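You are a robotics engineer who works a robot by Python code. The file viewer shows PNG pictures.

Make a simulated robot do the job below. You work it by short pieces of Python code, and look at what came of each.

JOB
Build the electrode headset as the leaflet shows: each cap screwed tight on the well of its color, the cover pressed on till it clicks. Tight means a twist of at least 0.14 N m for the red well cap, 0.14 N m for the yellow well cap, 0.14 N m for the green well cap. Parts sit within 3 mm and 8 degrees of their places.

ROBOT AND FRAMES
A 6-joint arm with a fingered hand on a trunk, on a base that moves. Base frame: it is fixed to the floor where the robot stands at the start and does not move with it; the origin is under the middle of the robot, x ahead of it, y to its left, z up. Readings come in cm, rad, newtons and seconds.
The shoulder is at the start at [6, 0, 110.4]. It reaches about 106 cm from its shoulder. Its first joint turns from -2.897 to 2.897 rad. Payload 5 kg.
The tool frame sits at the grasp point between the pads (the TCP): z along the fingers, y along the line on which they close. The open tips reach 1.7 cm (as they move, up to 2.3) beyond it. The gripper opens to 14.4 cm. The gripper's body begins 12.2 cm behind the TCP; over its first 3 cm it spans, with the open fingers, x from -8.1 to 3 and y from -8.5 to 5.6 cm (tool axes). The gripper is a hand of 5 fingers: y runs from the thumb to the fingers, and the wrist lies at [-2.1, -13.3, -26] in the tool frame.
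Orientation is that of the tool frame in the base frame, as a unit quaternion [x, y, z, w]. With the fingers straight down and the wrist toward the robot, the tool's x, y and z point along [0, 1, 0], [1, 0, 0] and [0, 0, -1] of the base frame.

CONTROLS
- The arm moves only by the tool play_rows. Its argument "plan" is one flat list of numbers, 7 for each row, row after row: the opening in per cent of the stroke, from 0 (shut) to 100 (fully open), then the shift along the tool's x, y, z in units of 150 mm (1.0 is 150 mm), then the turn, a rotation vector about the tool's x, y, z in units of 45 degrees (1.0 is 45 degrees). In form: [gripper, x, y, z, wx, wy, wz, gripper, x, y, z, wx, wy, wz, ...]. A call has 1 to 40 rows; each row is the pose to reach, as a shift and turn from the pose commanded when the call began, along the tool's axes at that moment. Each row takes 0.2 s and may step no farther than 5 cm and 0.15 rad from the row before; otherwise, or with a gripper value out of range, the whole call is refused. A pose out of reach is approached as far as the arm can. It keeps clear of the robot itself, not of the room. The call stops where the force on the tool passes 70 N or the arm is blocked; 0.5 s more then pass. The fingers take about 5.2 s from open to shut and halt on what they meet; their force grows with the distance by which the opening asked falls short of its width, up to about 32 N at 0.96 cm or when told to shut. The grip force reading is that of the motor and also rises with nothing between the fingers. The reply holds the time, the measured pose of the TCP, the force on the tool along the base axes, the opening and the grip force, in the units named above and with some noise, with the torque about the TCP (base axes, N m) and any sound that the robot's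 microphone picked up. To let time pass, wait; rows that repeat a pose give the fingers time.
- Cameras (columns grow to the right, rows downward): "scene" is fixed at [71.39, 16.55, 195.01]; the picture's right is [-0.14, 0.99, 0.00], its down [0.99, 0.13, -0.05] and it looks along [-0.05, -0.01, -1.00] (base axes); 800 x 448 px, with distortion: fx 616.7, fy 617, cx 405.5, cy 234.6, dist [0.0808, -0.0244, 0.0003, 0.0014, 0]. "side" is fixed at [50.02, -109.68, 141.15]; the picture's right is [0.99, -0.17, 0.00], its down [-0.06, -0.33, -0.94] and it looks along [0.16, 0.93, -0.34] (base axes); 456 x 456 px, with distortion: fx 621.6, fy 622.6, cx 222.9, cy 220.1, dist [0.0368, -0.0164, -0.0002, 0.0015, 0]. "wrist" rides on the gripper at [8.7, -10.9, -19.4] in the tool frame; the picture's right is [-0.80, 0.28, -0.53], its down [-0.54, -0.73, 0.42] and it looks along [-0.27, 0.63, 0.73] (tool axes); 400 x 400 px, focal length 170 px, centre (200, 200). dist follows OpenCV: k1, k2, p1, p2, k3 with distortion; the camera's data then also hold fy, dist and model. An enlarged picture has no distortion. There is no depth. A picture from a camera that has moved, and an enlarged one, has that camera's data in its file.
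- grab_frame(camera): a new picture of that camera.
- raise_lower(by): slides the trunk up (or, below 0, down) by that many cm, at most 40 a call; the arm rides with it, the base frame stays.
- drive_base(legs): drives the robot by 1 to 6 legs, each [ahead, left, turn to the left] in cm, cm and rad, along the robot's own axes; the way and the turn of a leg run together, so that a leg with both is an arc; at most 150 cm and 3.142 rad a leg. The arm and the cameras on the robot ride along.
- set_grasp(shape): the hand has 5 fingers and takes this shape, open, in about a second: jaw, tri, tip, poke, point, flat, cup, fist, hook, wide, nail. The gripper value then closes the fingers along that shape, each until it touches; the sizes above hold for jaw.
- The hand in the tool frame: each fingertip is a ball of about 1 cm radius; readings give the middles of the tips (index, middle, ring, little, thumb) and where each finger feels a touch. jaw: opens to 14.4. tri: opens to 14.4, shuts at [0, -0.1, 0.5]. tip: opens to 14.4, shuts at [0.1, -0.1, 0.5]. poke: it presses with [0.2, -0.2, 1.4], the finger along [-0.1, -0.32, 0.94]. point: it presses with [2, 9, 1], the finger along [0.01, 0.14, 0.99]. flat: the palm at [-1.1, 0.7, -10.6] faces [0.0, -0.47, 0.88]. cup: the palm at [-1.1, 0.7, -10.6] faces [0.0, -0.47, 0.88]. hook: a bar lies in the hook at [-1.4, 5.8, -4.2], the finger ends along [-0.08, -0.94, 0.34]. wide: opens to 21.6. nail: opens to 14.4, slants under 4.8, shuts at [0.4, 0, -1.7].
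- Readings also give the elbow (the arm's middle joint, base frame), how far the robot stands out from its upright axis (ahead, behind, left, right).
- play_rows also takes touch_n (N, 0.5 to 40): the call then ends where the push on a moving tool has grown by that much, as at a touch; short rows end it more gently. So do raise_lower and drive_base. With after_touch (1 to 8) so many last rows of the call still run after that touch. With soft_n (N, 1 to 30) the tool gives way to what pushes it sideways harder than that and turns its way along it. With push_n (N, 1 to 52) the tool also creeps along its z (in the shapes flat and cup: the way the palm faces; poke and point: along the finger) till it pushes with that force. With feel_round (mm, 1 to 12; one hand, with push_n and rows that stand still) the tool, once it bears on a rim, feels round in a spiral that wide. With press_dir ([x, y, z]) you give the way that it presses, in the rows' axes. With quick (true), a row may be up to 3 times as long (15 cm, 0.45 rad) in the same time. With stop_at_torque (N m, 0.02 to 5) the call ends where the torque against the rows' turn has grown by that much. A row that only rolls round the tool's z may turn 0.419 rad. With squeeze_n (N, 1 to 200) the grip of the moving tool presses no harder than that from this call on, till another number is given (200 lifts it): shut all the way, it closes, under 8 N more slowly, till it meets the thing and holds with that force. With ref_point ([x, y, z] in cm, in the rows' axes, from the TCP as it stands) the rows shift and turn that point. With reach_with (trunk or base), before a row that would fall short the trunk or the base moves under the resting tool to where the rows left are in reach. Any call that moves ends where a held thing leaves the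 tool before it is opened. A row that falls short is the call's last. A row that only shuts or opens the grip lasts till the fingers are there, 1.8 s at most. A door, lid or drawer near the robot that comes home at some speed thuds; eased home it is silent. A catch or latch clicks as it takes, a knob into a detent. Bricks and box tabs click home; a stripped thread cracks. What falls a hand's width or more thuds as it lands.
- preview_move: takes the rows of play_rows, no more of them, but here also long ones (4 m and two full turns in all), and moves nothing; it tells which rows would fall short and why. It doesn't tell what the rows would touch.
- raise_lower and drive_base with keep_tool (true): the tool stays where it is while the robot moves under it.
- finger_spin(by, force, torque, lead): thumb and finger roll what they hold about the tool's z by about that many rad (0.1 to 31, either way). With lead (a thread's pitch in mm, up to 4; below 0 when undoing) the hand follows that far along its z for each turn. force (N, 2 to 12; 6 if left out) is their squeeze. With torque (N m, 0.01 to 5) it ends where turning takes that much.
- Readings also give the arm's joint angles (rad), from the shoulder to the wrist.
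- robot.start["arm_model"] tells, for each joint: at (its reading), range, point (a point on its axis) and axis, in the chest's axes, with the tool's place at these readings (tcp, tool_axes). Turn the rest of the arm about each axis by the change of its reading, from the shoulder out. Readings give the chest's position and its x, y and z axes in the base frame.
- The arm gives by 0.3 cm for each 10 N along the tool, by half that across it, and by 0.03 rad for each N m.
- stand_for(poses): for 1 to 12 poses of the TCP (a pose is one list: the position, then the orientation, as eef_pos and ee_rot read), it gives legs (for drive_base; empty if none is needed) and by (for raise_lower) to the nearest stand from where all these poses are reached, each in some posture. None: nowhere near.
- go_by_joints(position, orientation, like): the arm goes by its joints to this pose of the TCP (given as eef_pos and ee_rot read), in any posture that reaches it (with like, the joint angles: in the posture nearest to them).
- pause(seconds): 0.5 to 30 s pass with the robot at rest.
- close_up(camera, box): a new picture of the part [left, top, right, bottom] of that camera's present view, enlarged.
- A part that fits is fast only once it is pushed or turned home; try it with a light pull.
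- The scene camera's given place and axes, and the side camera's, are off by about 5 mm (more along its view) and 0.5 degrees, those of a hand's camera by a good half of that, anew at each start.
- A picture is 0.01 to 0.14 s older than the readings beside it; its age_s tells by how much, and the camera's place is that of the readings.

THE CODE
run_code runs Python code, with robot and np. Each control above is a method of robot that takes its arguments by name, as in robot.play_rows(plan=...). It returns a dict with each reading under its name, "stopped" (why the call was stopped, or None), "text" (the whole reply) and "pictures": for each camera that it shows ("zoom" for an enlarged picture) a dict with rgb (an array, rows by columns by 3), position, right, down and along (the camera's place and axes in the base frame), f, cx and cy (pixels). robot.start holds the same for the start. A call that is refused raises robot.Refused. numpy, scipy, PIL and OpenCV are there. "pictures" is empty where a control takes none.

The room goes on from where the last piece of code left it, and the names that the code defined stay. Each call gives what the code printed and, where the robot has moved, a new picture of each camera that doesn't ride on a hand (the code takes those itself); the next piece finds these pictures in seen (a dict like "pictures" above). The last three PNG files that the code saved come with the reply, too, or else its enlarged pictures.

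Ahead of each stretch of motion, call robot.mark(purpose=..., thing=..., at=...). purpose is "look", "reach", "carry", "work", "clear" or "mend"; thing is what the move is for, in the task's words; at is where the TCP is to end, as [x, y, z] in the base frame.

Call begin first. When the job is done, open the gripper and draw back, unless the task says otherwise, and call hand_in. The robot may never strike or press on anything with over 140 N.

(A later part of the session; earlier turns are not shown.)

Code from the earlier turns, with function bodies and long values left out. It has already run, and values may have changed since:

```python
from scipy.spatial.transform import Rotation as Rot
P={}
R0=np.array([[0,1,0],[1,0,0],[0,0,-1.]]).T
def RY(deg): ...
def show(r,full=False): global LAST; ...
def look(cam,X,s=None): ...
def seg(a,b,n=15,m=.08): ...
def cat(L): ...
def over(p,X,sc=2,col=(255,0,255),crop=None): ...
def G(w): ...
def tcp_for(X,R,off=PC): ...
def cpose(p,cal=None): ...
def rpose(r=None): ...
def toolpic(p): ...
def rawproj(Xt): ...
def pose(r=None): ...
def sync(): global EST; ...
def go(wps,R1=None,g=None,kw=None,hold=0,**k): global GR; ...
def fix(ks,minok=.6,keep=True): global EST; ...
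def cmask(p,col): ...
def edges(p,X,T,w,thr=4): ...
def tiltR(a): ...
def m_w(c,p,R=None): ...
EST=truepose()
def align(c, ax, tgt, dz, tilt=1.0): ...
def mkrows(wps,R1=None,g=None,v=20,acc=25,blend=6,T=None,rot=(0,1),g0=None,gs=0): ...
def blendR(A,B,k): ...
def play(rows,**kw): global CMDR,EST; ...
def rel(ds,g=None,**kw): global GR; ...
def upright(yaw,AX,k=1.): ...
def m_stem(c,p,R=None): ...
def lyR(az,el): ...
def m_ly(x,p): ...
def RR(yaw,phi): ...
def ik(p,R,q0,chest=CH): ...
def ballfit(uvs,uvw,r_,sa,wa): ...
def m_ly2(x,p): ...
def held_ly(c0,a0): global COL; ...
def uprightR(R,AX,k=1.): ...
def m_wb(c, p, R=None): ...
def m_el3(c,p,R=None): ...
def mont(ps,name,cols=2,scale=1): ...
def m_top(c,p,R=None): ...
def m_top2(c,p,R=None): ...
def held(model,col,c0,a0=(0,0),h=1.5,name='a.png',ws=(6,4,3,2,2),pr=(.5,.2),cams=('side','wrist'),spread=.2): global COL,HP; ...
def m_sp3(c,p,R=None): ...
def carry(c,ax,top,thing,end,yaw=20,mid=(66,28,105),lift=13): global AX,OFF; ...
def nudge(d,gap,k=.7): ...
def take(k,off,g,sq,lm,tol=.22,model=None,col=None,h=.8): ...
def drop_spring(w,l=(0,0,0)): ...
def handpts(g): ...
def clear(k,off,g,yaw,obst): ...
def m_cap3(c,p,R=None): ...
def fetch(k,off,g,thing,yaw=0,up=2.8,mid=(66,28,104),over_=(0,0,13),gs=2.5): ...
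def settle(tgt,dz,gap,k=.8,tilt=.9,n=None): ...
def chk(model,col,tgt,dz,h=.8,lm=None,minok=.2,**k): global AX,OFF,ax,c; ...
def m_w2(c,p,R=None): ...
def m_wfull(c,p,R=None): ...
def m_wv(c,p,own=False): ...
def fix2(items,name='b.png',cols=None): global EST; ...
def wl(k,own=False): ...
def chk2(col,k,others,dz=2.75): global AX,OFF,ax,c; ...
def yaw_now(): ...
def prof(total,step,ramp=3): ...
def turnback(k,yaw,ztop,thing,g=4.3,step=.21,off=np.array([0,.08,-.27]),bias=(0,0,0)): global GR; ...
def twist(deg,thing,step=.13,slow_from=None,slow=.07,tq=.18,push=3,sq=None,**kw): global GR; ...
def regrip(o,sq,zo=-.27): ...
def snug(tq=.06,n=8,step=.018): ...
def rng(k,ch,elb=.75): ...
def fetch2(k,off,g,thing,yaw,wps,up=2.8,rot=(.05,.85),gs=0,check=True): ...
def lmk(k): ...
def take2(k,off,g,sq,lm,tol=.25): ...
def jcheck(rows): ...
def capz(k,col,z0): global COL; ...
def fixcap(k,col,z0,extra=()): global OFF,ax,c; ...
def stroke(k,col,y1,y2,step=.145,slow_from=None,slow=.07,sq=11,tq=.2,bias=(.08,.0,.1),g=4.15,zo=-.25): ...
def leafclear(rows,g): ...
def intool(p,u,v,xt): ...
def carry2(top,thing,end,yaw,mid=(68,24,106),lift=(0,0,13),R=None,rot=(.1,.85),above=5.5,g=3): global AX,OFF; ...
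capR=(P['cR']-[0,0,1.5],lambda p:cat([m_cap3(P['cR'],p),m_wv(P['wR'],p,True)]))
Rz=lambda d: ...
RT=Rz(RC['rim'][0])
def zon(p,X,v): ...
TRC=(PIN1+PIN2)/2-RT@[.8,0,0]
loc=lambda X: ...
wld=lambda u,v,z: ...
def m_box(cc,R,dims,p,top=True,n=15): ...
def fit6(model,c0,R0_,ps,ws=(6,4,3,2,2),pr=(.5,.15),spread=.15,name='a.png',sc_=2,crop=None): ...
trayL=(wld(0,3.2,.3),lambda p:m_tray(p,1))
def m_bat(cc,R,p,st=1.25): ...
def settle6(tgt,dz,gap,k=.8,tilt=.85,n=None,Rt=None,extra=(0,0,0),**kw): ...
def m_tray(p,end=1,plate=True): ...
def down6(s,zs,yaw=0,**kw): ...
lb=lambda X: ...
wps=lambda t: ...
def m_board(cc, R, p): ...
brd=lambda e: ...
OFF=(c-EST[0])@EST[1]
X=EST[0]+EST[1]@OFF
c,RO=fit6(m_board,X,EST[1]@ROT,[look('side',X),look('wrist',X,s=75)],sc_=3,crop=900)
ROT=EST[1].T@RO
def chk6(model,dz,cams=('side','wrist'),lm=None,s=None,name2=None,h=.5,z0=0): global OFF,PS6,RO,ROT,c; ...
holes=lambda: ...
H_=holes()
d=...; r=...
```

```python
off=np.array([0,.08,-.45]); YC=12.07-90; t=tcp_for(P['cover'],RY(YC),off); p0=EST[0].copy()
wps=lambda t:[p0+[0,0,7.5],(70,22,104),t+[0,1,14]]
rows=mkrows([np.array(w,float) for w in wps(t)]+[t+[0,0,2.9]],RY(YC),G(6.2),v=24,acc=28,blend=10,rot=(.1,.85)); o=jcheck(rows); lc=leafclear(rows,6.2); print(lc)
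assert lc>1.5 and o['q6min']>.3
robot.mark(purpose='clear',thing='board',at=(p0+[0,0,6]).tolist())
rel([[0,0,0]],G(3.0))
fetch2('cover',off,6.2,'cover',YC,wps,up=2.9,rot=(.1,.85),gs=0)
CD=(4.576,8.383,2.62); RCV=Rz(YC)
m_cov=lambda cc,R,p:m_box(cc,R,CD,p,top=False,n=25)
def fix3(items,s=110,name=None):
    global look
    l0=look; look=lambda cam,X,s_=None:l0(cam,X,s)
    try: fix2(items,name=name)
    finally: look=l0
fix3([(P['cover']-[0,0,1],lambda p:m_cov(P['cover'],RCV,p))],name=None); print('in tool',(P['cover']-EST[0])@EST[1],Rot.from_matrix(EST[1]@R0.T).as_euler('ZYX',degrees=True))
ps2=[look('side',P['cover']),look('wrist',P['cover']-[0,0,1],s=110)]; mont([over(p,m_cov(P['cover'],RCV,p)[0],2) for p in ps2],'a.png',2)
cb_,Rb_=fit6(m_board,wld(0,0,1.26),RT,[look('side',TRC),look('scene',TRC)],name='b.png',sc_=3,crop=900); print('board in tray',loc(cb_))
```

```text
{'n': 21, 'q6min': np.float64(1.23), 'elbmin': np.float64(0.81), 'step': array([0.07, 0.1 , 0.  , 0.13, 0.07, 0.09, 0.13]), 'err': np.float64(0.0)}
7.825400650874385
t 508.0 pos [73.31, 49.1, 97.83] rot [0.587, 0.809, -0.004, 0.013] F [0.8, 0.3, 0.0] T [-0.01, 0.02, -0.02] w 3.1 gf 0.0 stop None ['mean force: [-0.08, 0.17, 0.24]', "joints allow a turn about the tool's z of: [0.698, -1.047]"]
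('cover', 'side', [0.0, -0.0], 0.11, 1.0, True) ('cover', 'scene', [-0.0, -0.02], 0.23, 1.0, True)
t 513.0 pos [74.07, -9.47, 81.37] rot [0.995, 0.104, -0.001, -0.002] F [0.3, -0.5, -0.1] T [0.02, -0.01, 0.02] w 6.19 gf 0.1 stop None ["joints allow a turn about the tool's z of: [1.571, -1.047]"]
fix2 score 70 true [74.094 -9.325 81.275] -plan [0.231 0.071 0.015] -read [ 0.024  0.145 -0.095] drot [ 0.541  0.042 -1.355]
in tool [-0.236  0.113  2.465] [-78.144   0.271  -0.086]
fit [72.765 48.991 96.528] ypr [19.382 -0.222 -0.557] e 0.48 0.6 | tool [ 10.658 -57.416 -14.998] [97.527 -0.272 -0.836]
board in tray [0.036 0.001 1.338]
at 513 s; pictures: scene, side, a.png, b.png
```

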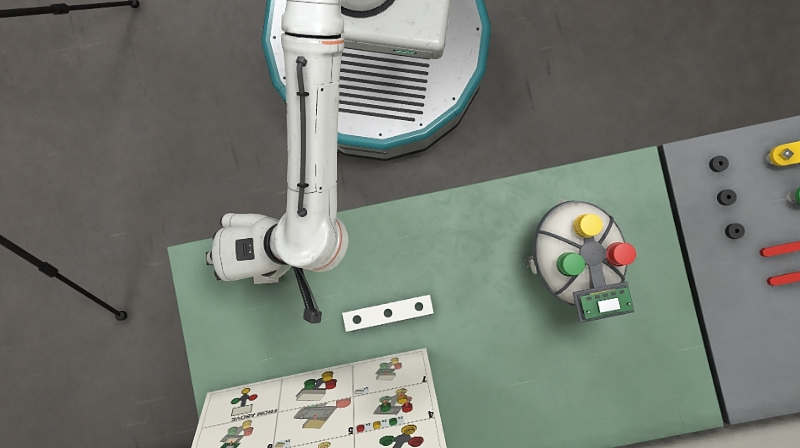

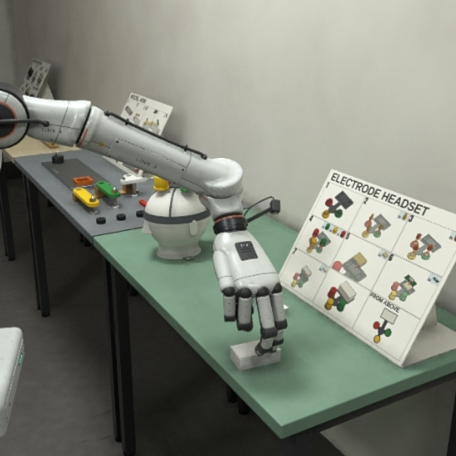

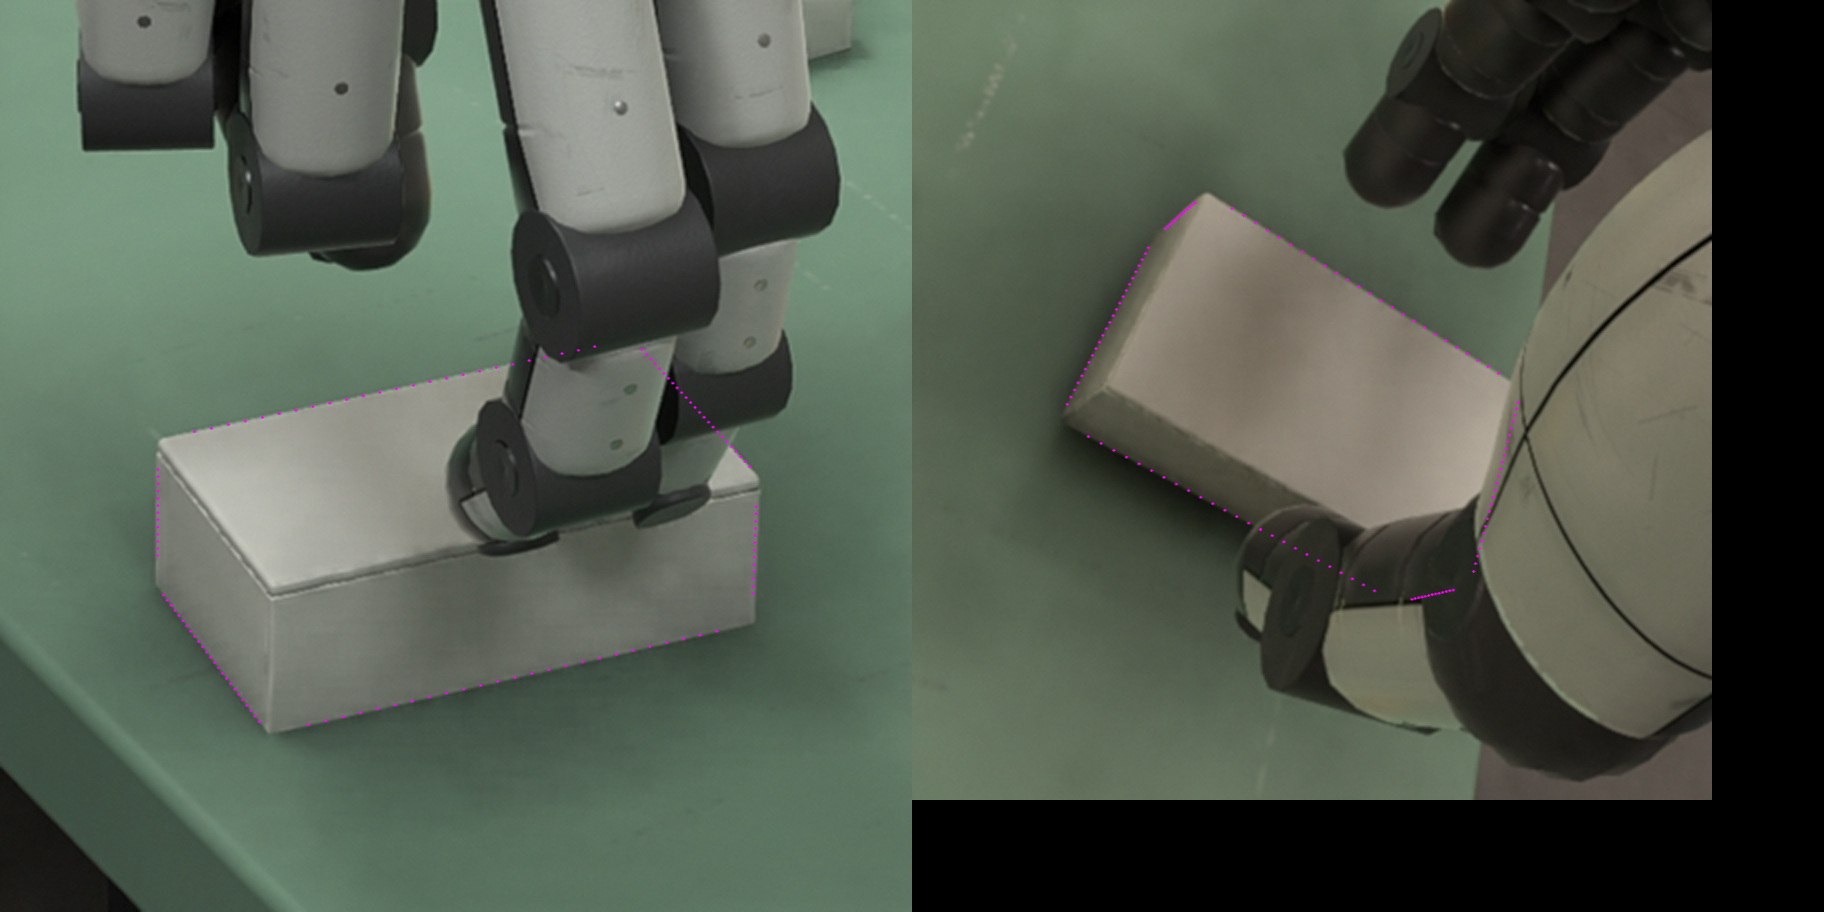

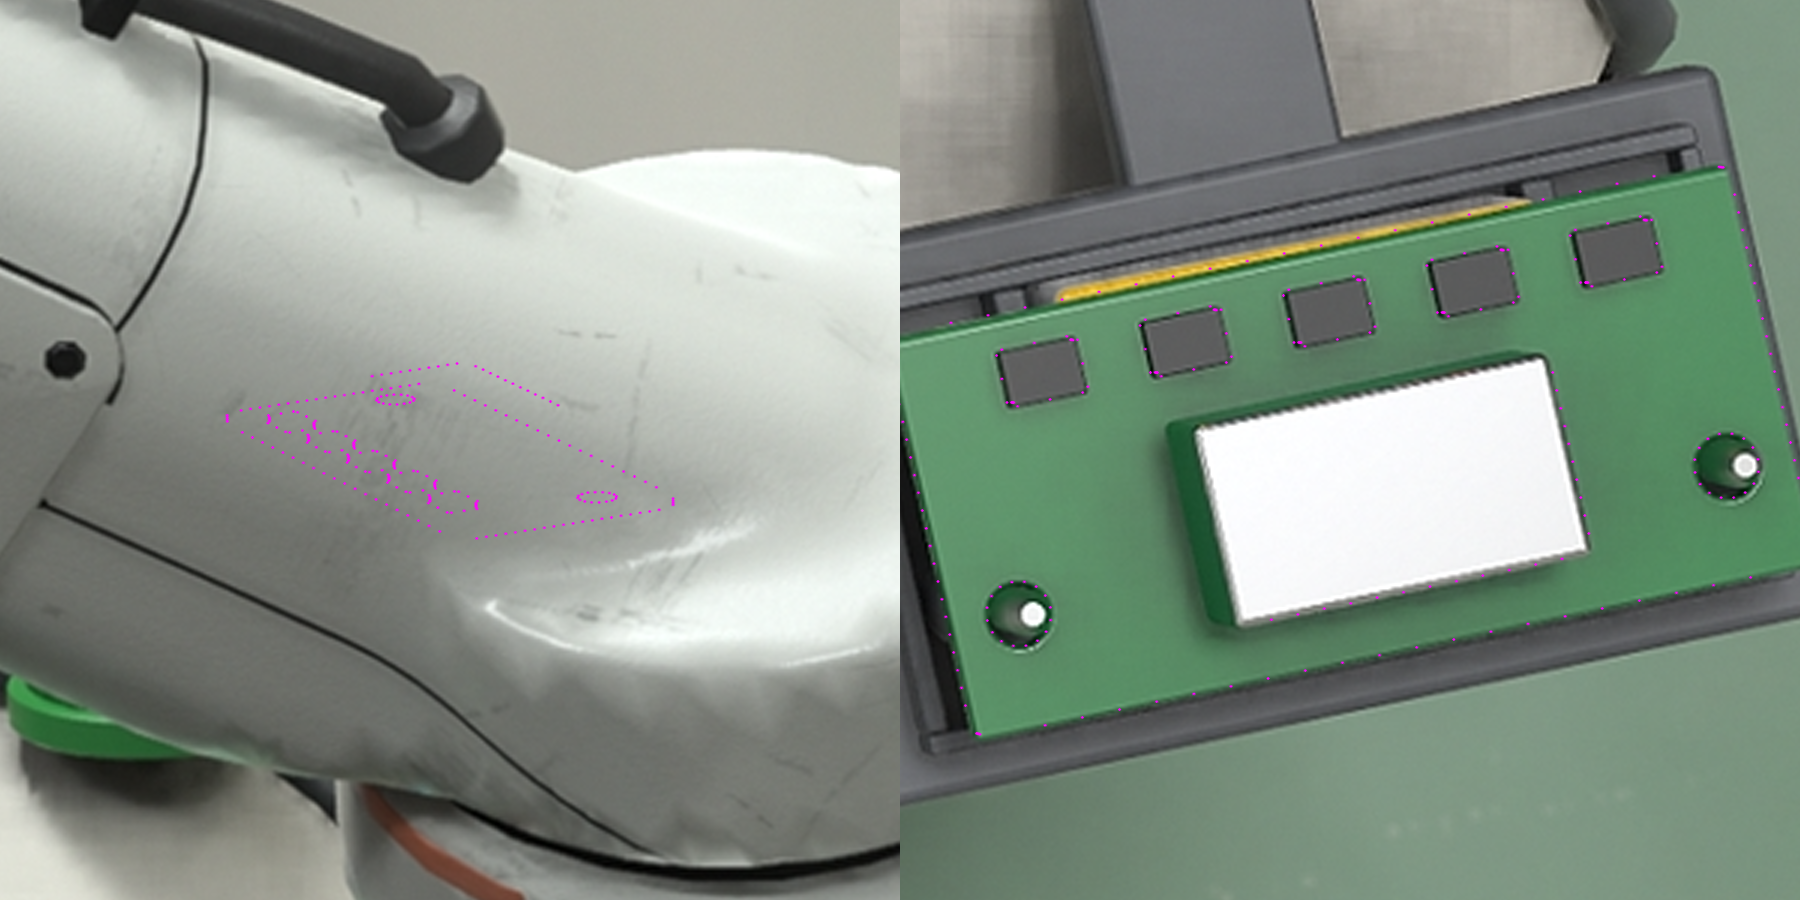

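```python
cv=lambda:[(P['cover']-[0,0,1],lambda p:m_cov(P['cover'],RCV,p))]
tgt=tcp_for(P['cover'],EST[1],off); d=tgt-EST[0]; tgt[:2]-=.15*d[:2]
go([tgt+[0,0,-d[2]*.55],tgt],None,G(5.8),v=4,acc=6,blend=.8)
fix3(cv()); e=(P['cover']-EST[0])@EST[1]-off; print('err',e)
if np.linalg.norm(e[:2])<.3 and abs(e[2])<.25:
    rel([[0,0,0]],0,squeeze_n=16); print(LAST['fingertips'])
    fix3(cv()); c,RO=fit6(m_cov,P['cover'],RCV,[look('side',P['cover']),look('wrist',P['cover']-[0,0,1],s=110)])
```

```text
t 514.6 pos [73.7, -9.36, 78.41] rot [0.995, 0.104, -0.001, -0.001] F [0.0, -0.5, -0.1] T [0.01, -0.01, 0.02] w 5.91 gf 0.0 stop None ["joints allow a turn about the tool's z of: [2.618, -0.873]"]
fix2 score 58 true [73.666 -9.265 78.258] -plan [-0.232  0.118 -0.102] -read [-0.034  0.095 -0.152] drot [ 2.164 -2.106 -0.403]
err [ 0.167  0.166 -0.102]
t 516.3 pos [73.71, -9.36, 78.38] rot [0.995, 0.104, -0.001, -0.001] F [-0.3, -0.2, 0.1] T [-0.04, 0.0, -0.01] w 4.1 gf 15.9 stop None ['mean force: [0.06, 0.07, 0.01]', 'touch: [[1.17, 2.24, 0.51], [-1.14, 2.21, 0.59], -, -, [0.05, -2.38, 0.39]]', "joints allow a turn about the tool's z of: [2.618, -0.873]"]
[[1.23, 3.05, 0.56], [-1.23, 2.87, 0.61], [-3.48, -1.1, -8.74], [-5.07, -0.86, -9.48], [-0.06, -3.32, 0.39]]
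fix2 score 47 true [73.683 -9.495 78.412] -plan [ 0.017 -0.23   0.153] -read [-0.027 -0.135  0.032] drot [0.66  0.102 0.412]
fit [73.839 -9.415 78.967] ypr [-78.724   1.36    1.264] e 0.31 0.6 | tool [ 0.168 -0.048 -0.556] [-0.68   1.197  1.366]
at 516 s; pictures: scene, side, a.png
```

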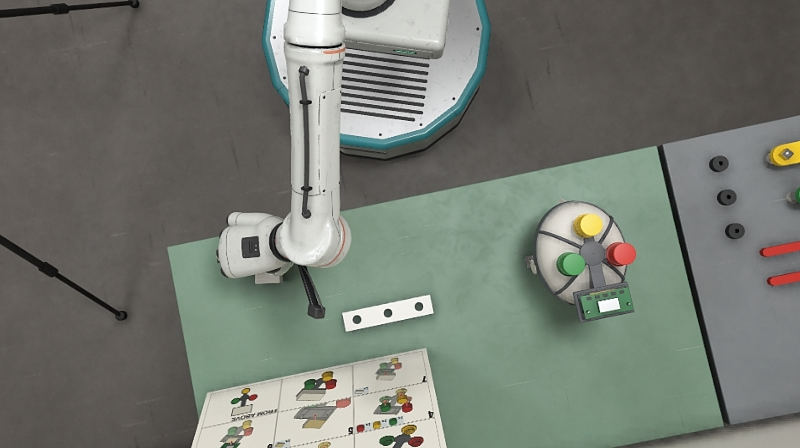

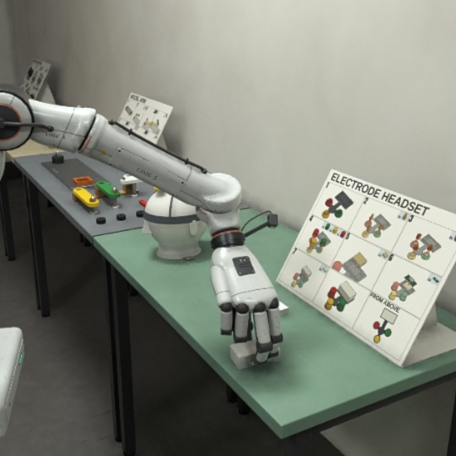

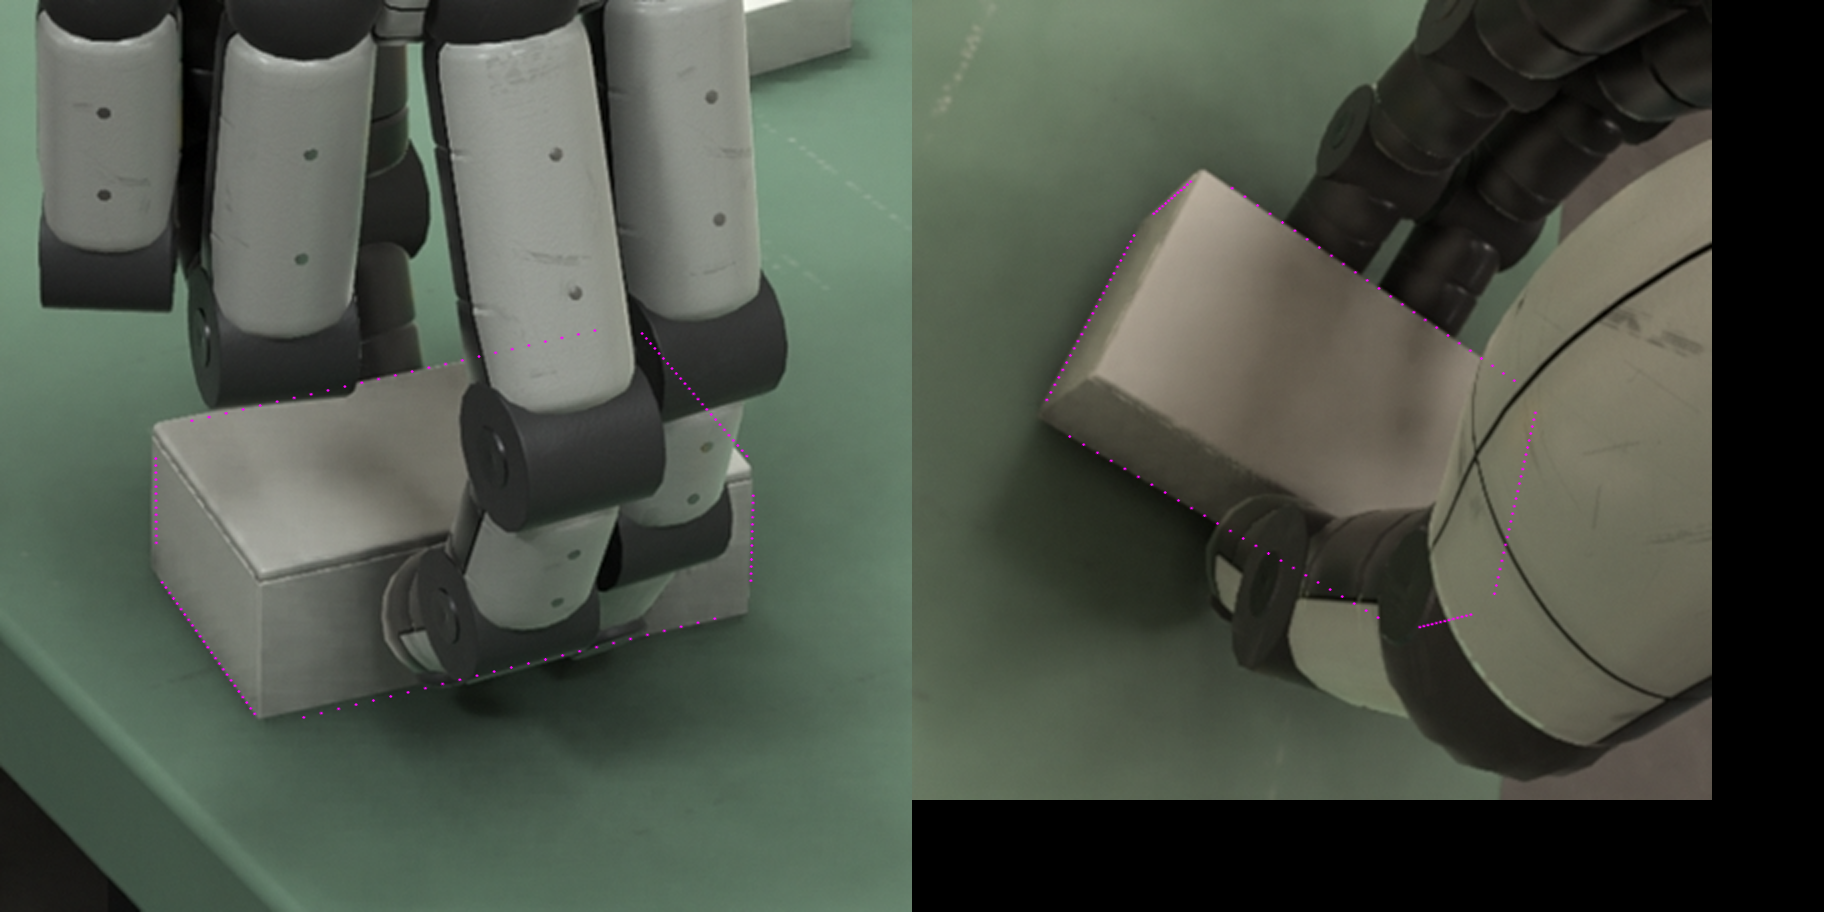

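```python
c,RO=fit6(m_cov,c+[0,0,.05],RO,[look('side',P['cover']),look('wrist',P['cover']-[0,0,1],s=110)],ws=(9,6,4,3,2),name=None)
ROT=EST[1].T@RO; ax=RO[:,2]
carry2(wld(0,0,2.45+2.62),'cover',2.45,None,mid=(71,25,108),lift=(0,1,14),R=RT@ROT.T,above=6.5)
d=chk6(m_cov,2.62,s=110,h=1.5,name2='b.png')
```

```text
fit [73.836 -9.414 78.972] ypr [-78.718   1.427   1.268] e 0.3 0.6 | tool [ 0.166 -0.049 -0.561] [-0.673  1.264  1.37 ]
{'n': 21, 'q6min': np.float64(1.23), 'elbmin': np.float64(0.82), 'step': array([0.07, 0.11, 0.  , 0.13, 0.07, 0.07, 0.14]), 'err': np.float64(0.0)}
leaf 10.113010766148802
t 521.6 pos [73.0, 48.64, 99.56] rot [0.572, 0.82, 0.0, 0.016] F [-0.7, -0.3, 0.0] T [0.02, 0.0, 0.0] w 4.05 gf 16.0 stop None ['touch: [[1.27, 2.21, 0.68], [-1.2, 2.18, 0.59], -, -, [0.04, -2.34, 0.42]]', "joints allow a turn about the tool's z of: [0.698, -1.047]"]
fix2 score 126 true [72.753 48.766 99.475] -plan [-0.098 -0.065 -0.23 ] -read [-0.247  0.126 -0.085] drot [ 0.393 -2.433 -3.944]
fit [72.673 48.954 99.876] ypr [19.603 -1.408 -0.758] e 0.3 0.71 | tool [ 0.193 -0.002 -0.406] [-0.394 -0.21   0.765]
bottom in tray [ 0.002 -0.038  2.067] ypr [ 0.196 -1.408 -0.758]
at 522 s; pictures: scene, side, b.png, a.png
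```

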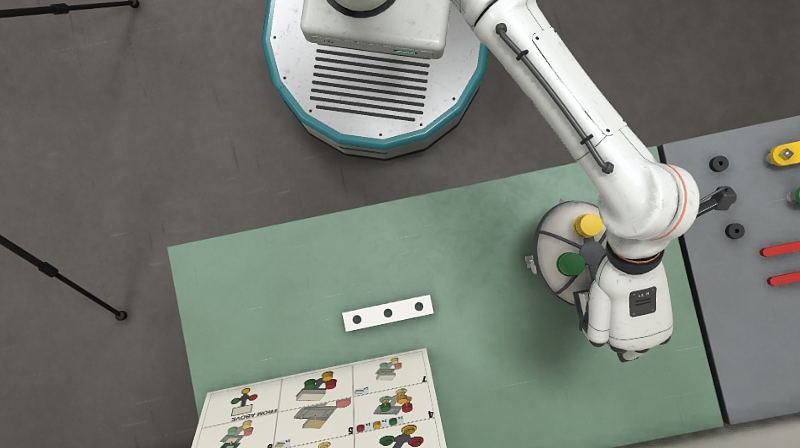

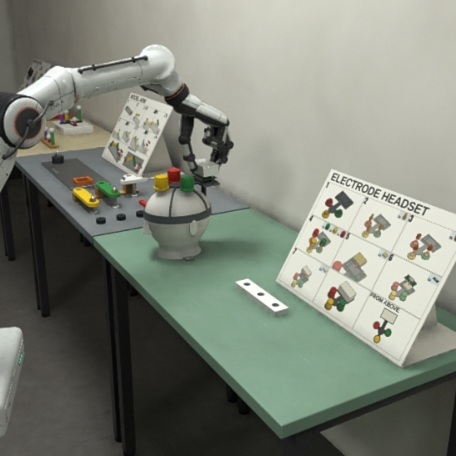

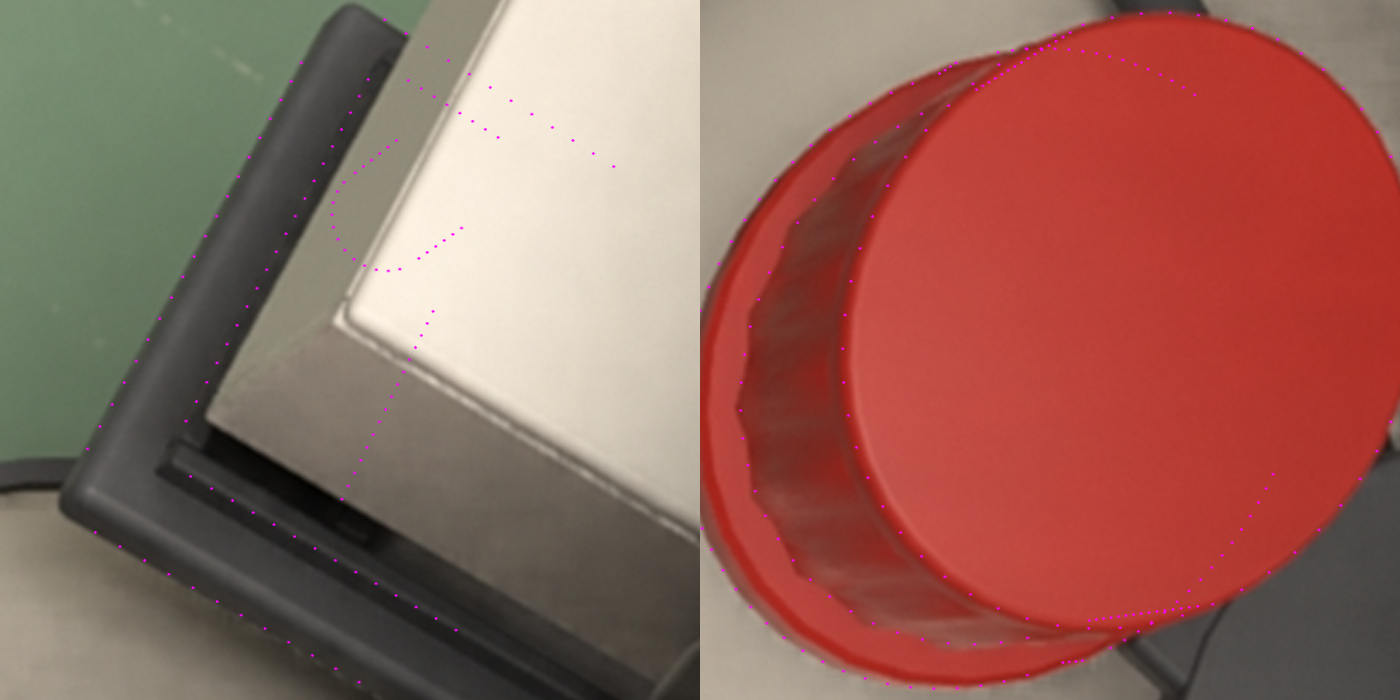

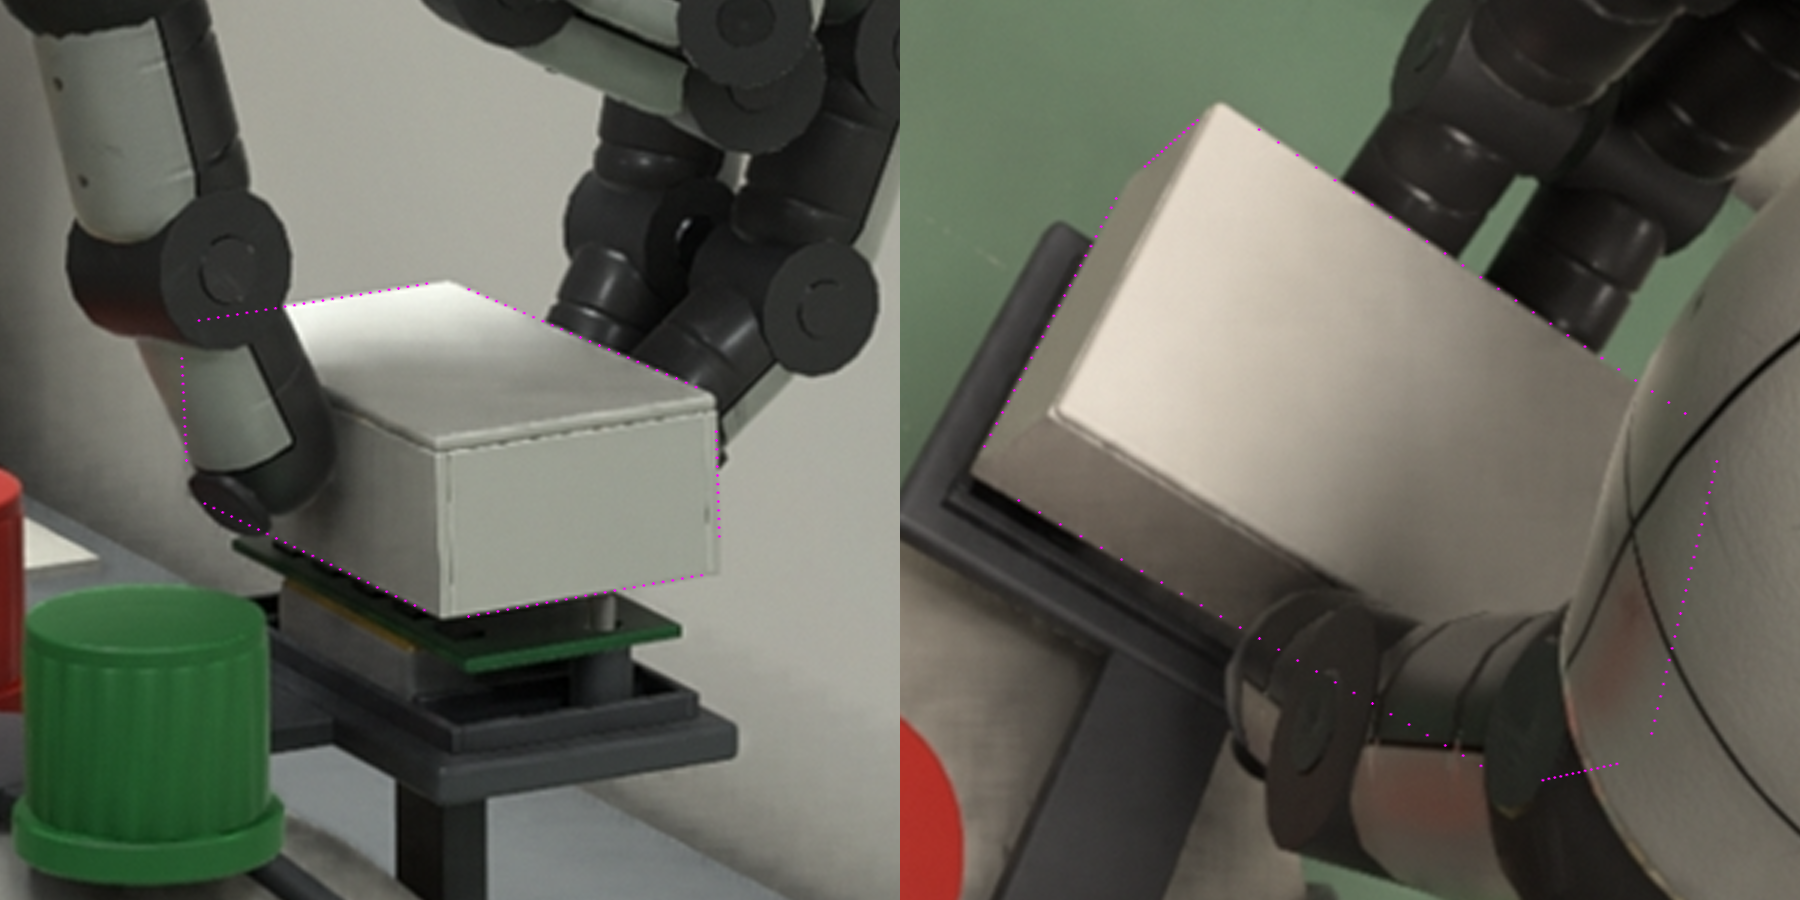

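```python
def m_tray2(p,end=1):
    o=loc(cpose(p)[0]); L=[]; S=lambda a,b,n=12:L.append(seg(wld(*a),wld(*b),n))
    def bev(h,half):
        dv=np.array([half-h,-o[2]]); dv/=np.linalg.norm(dv); n_=np.array([-dv[1],dv[0]])
        return np.array([half-.1,-.5 if n_[1]<0 else -.1])+.09*n_
    a,z=bev(-o[0],2.48); S((-a,end*1.2,z),(-a,end*4.25,z),25)
    a,z=bev(o[1]*end,4.35); S((-2.35,end*a,z),(2.35,end*a,z),35)
    return cat(L)
trayL2=(wld(0,3.2,.3),lambda p:m_tray2(p,1))
r=settle6(TRC,2.62,.55,k=.8,tilt=.9,n=7,touch_n=2.5)
d=chk6(m_cov,2.62,s=110,h=1.5,name2='b.png',lm=[trayL2,capR])
```

```text
t 523.5 pos [72.98, 48.9, 97.95] rot [0.575, 0.818, -0.005, 0.006] F [-0.3, 0.0, -0.3] T [-0.01, 0.02, 0.0] w 4.05 gf 15.5 stop None ['touch: [[1.33, 2.17, 0.59], [-1.19, 2.26, 0.63], -, -, [-0.03, -2.46, 0.33]]', "joints allow a turn about the tool's z of: [0.698, -1.047]"]
fix2 score 122 true [72.792 48.837 98.062] -plan [-0.004  0.052  0.105] -read [-0.188 -0.063  0.112] drot [-2.432 -2.626 -6.357]
fit [72.707 49.016 98.481] ypr [19.102 -0.318 -0.113] e 0.24 0.75 | tool [ 0.189 -0.02  -0.423] [-0.33 -0.29  0.96]
bottom in tray [0.004 0.039 0.672] ypr [-0.305 -0.318 -0.113]
at 524 s; pictures: scene, side, b.png, a.png
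```

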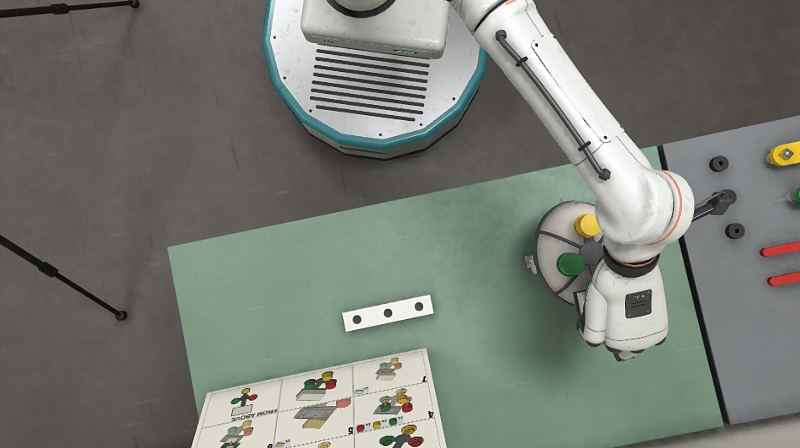

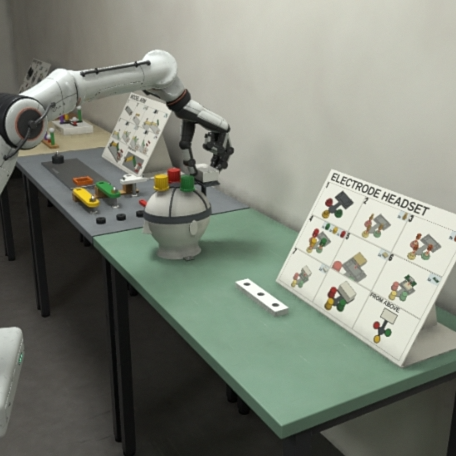

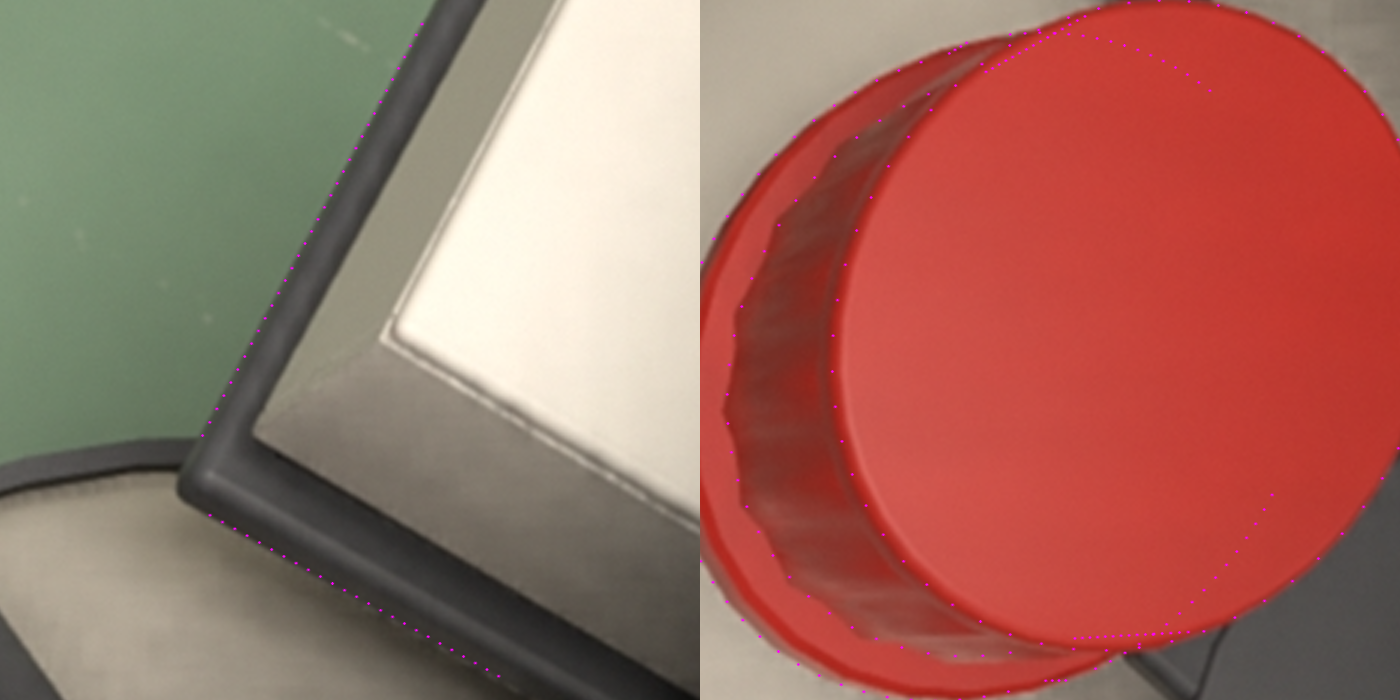

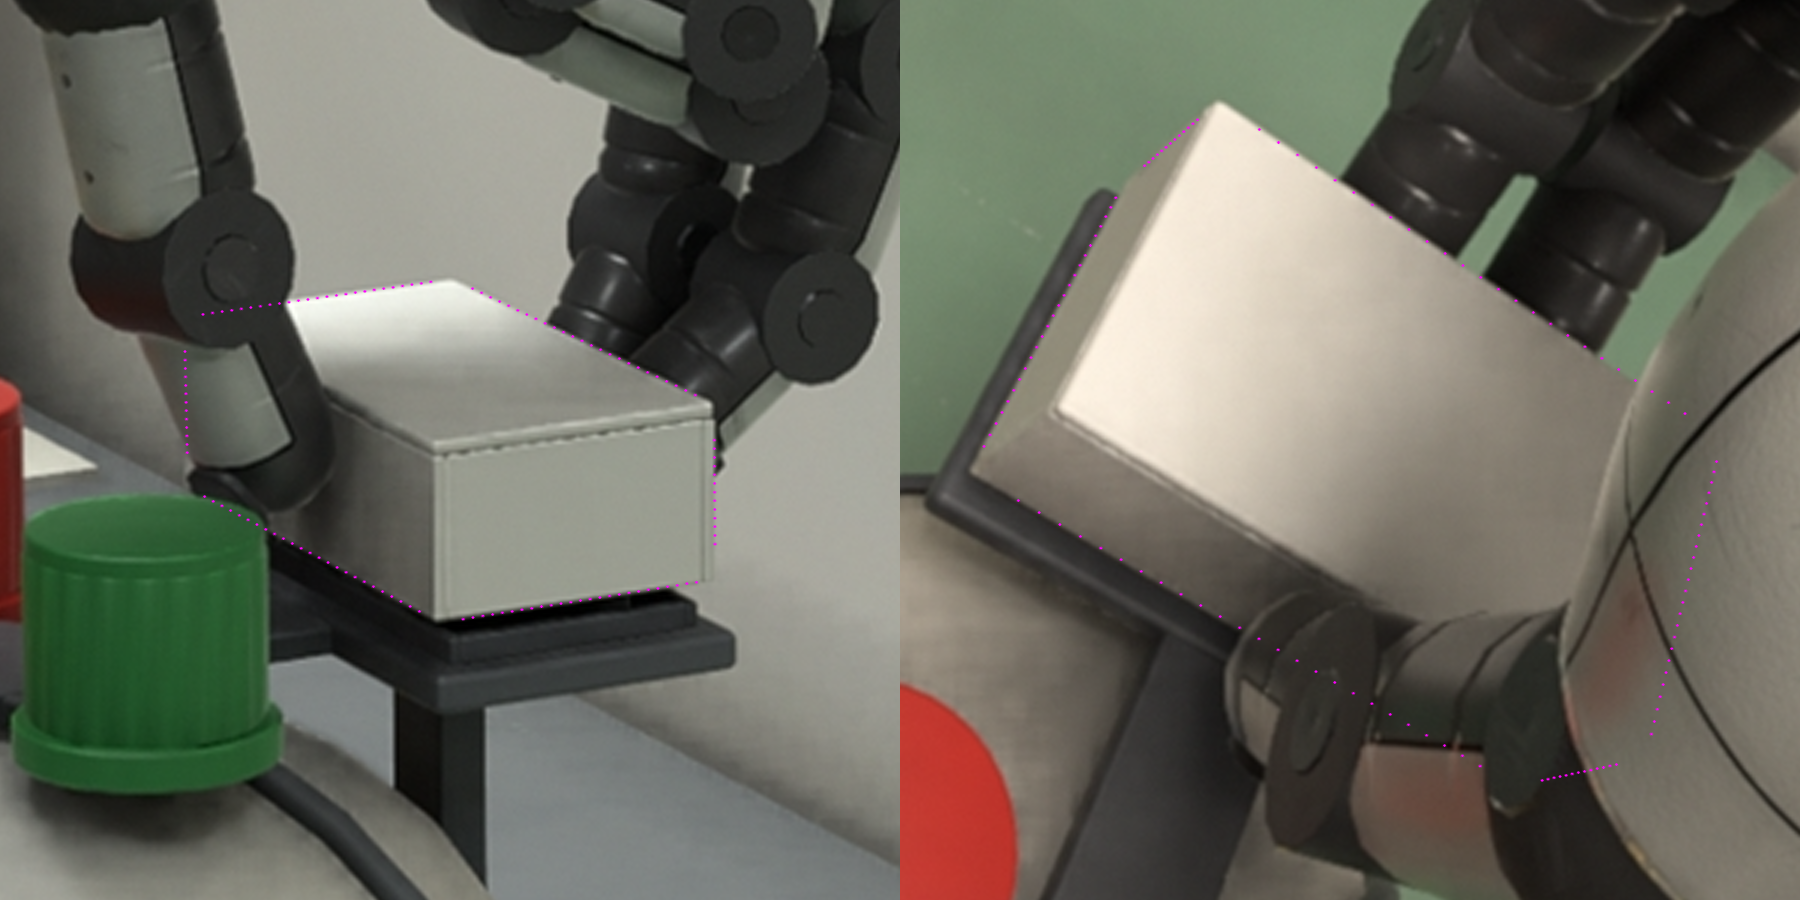

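```python
r=down6(d*.5,[.08,.2,.33,.46,.58,.7,.8,.9],yaw=.1,touch_n=4)
d=chk6(m_cov,2.62,s=110,h=1.5,lm=[trayL2,capR])
```

```text
t 525.8 pos [73.04, 48.81, 97.37] rot [0.575, 0.818, -0.005, 0.006] F [-0.8, -1.3, -0.2] T [-0.01, 0.02, 0.0] w 4.01 gf 15.8 stop stopped in row 8: the force on the tool changed by as much as was asked; the commanded pose now lies on the row's line, as far along as the tool got ['touch: [[1.32, 2.21, 0.52], [-1.18, 2.22, 0.65], -, -, [0.01, -2.38, 0.45]]', "joints allow a turn about the tool's z of: [0.698, -1.047]", 'heard: snap', "stopped in row 8: the force on the tool changed by as much as was asked; the commanded pose now lies on the row's line, as far along as the tool got"]
fix2 score 121 true [72.836 48.819 97.429] -plan [-0.209 -0.057  0.098] -read [-0.204  0.009  0.059] drot [-4.457 -8.493 -5.845]
fit [72.778 48.95  97.769] ypr [19.544 -0.196  0.191] e 0.35 0.72 | tool [ 0.135 -0.01  -0.344] [0.091 0.101 1.488]
bottom in tray [ 0.044 -0.033 -0.041] ypr [ 0.137 -0.196  0.191]
at 526 s; pictures: scene, side, a.png
```

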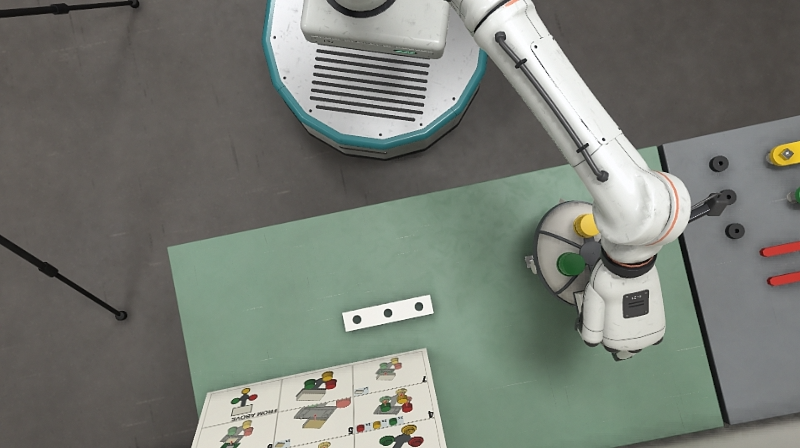

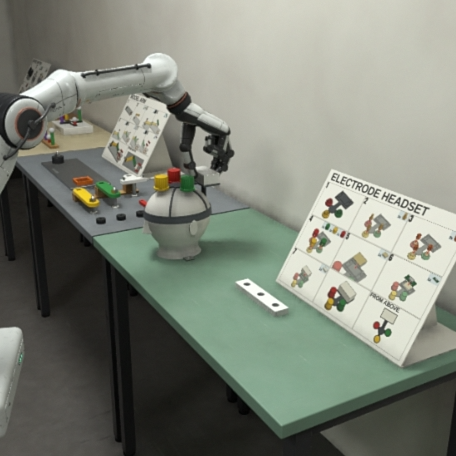

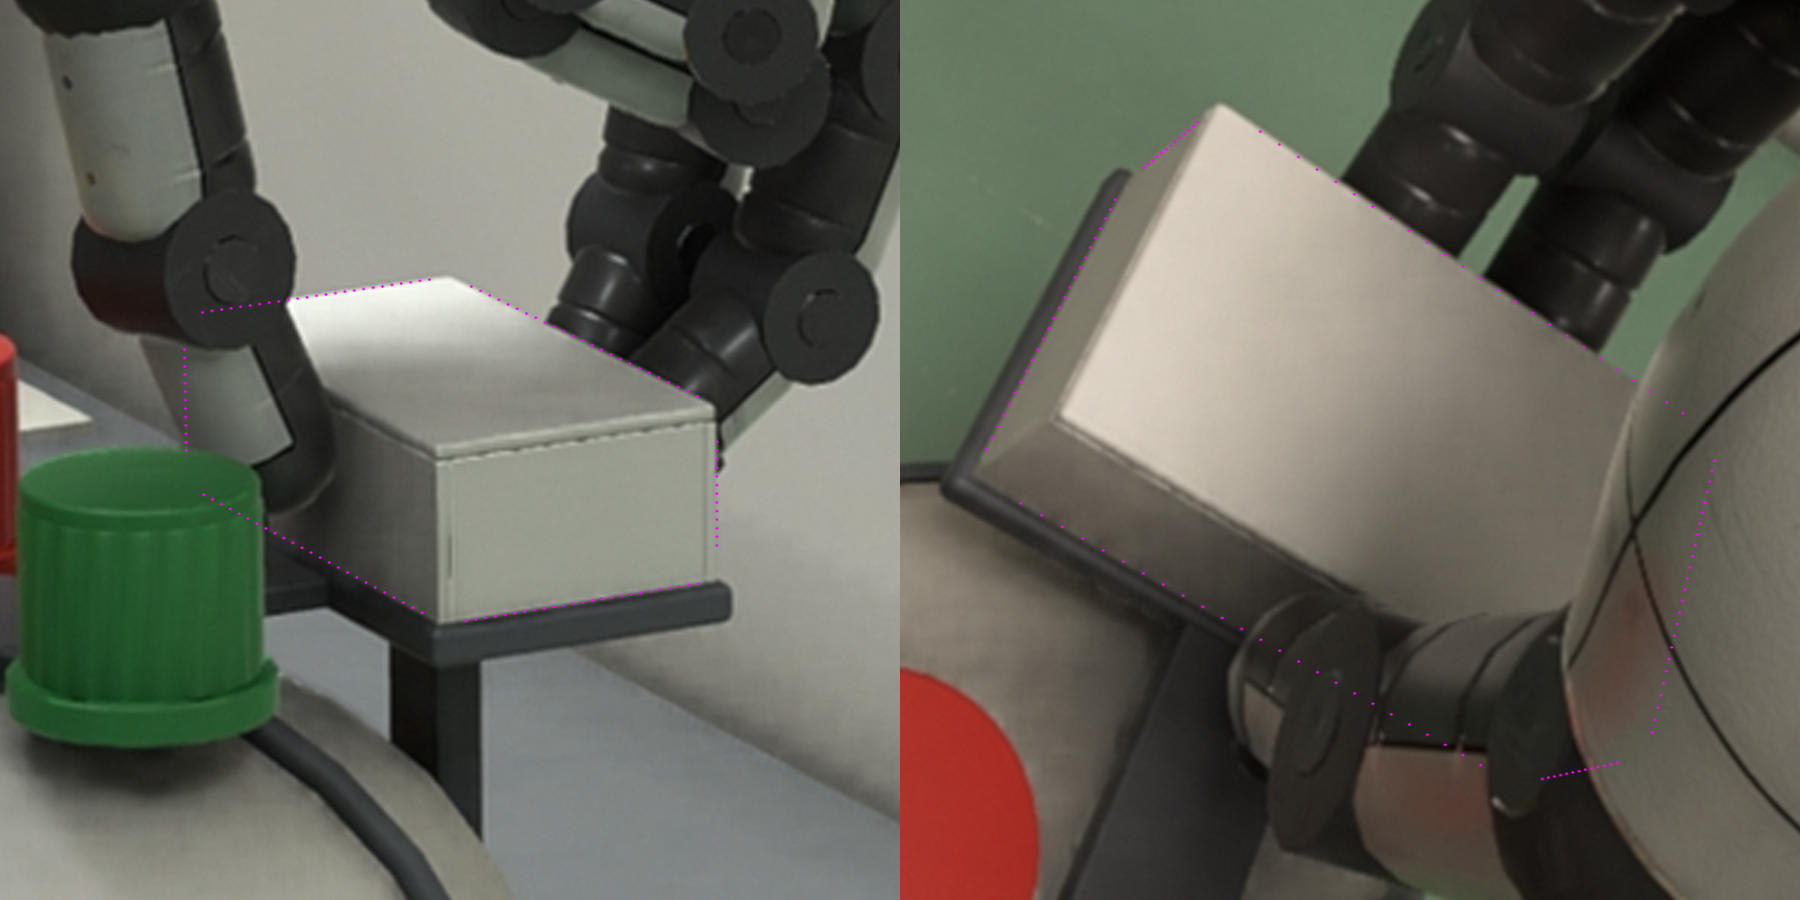

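```python
robot.mark(purpose='work',thing='cover',at=EST[0].tolist())
r=rel([[0,0,-z] for z in (.1,.2,.3,.38,.46,.54)],touch_n=10)
r=rel([[0,0,z] for z in (.05,.1,.14,.14,.14)]) if r['ft_force'][2]>3 else r
d=chk6(m_cov,2.62,s=110,h=1.5,lm=[trayL2,capR])
```

```text
t 527.1 pos [73.1, 48.8, 97.18] rot [0.574, 0.819, -0.003, 0.006] F [0.0, -3.1, 5.3] T [-0.04, 0.08, 0.09] w 4.2 gf 16.1 stop None ['touch: [[1.25, 2.2, 0.52], [-1.22, 2.1, 0.49], -, -, [-0.01, -2.41, 0.38]]', "joints allow a turn about the tool's z of: [0.698, -1.047]"]
t 528.2 pos [73.1, 48.81, 97.19] rot [0.574, 0.819, -0.005, 0.006] F [-0.3, -2.3, 3.6] T [-0.07, 0.02, 0.08] w 4.2 gf 16.4 stop None ['mean force: [0.18, -3.0, 3.9]', 'touch: [[1.19, 2.17, 0.49], [-1.17, 2.1, 0.44], -, -, [0.03, -2.36, 0.34]]', "joints allow a turn about the tool's z of: [0.698, -1.047]"]
fix2 score 120 true [72.849 48.851 97.369] -plan [0.013 0.031 0.34 ] -read [-0.251  0.041  0.179] drot [-5.031 -9.299 -7.023]
fit [72.768 48.944 97.768] ypr [19.403 -0.327  0.187] e 0.31 0.73 | tool [ 0.106 -0.043 -0.402] [-0.145  0.006  1.529]
bottom in tray [ 0.039 -0.035 -0.042] ypr [-0.004 -0.327  0.187]
at 528 s; pictures: scene, side, a.png
```

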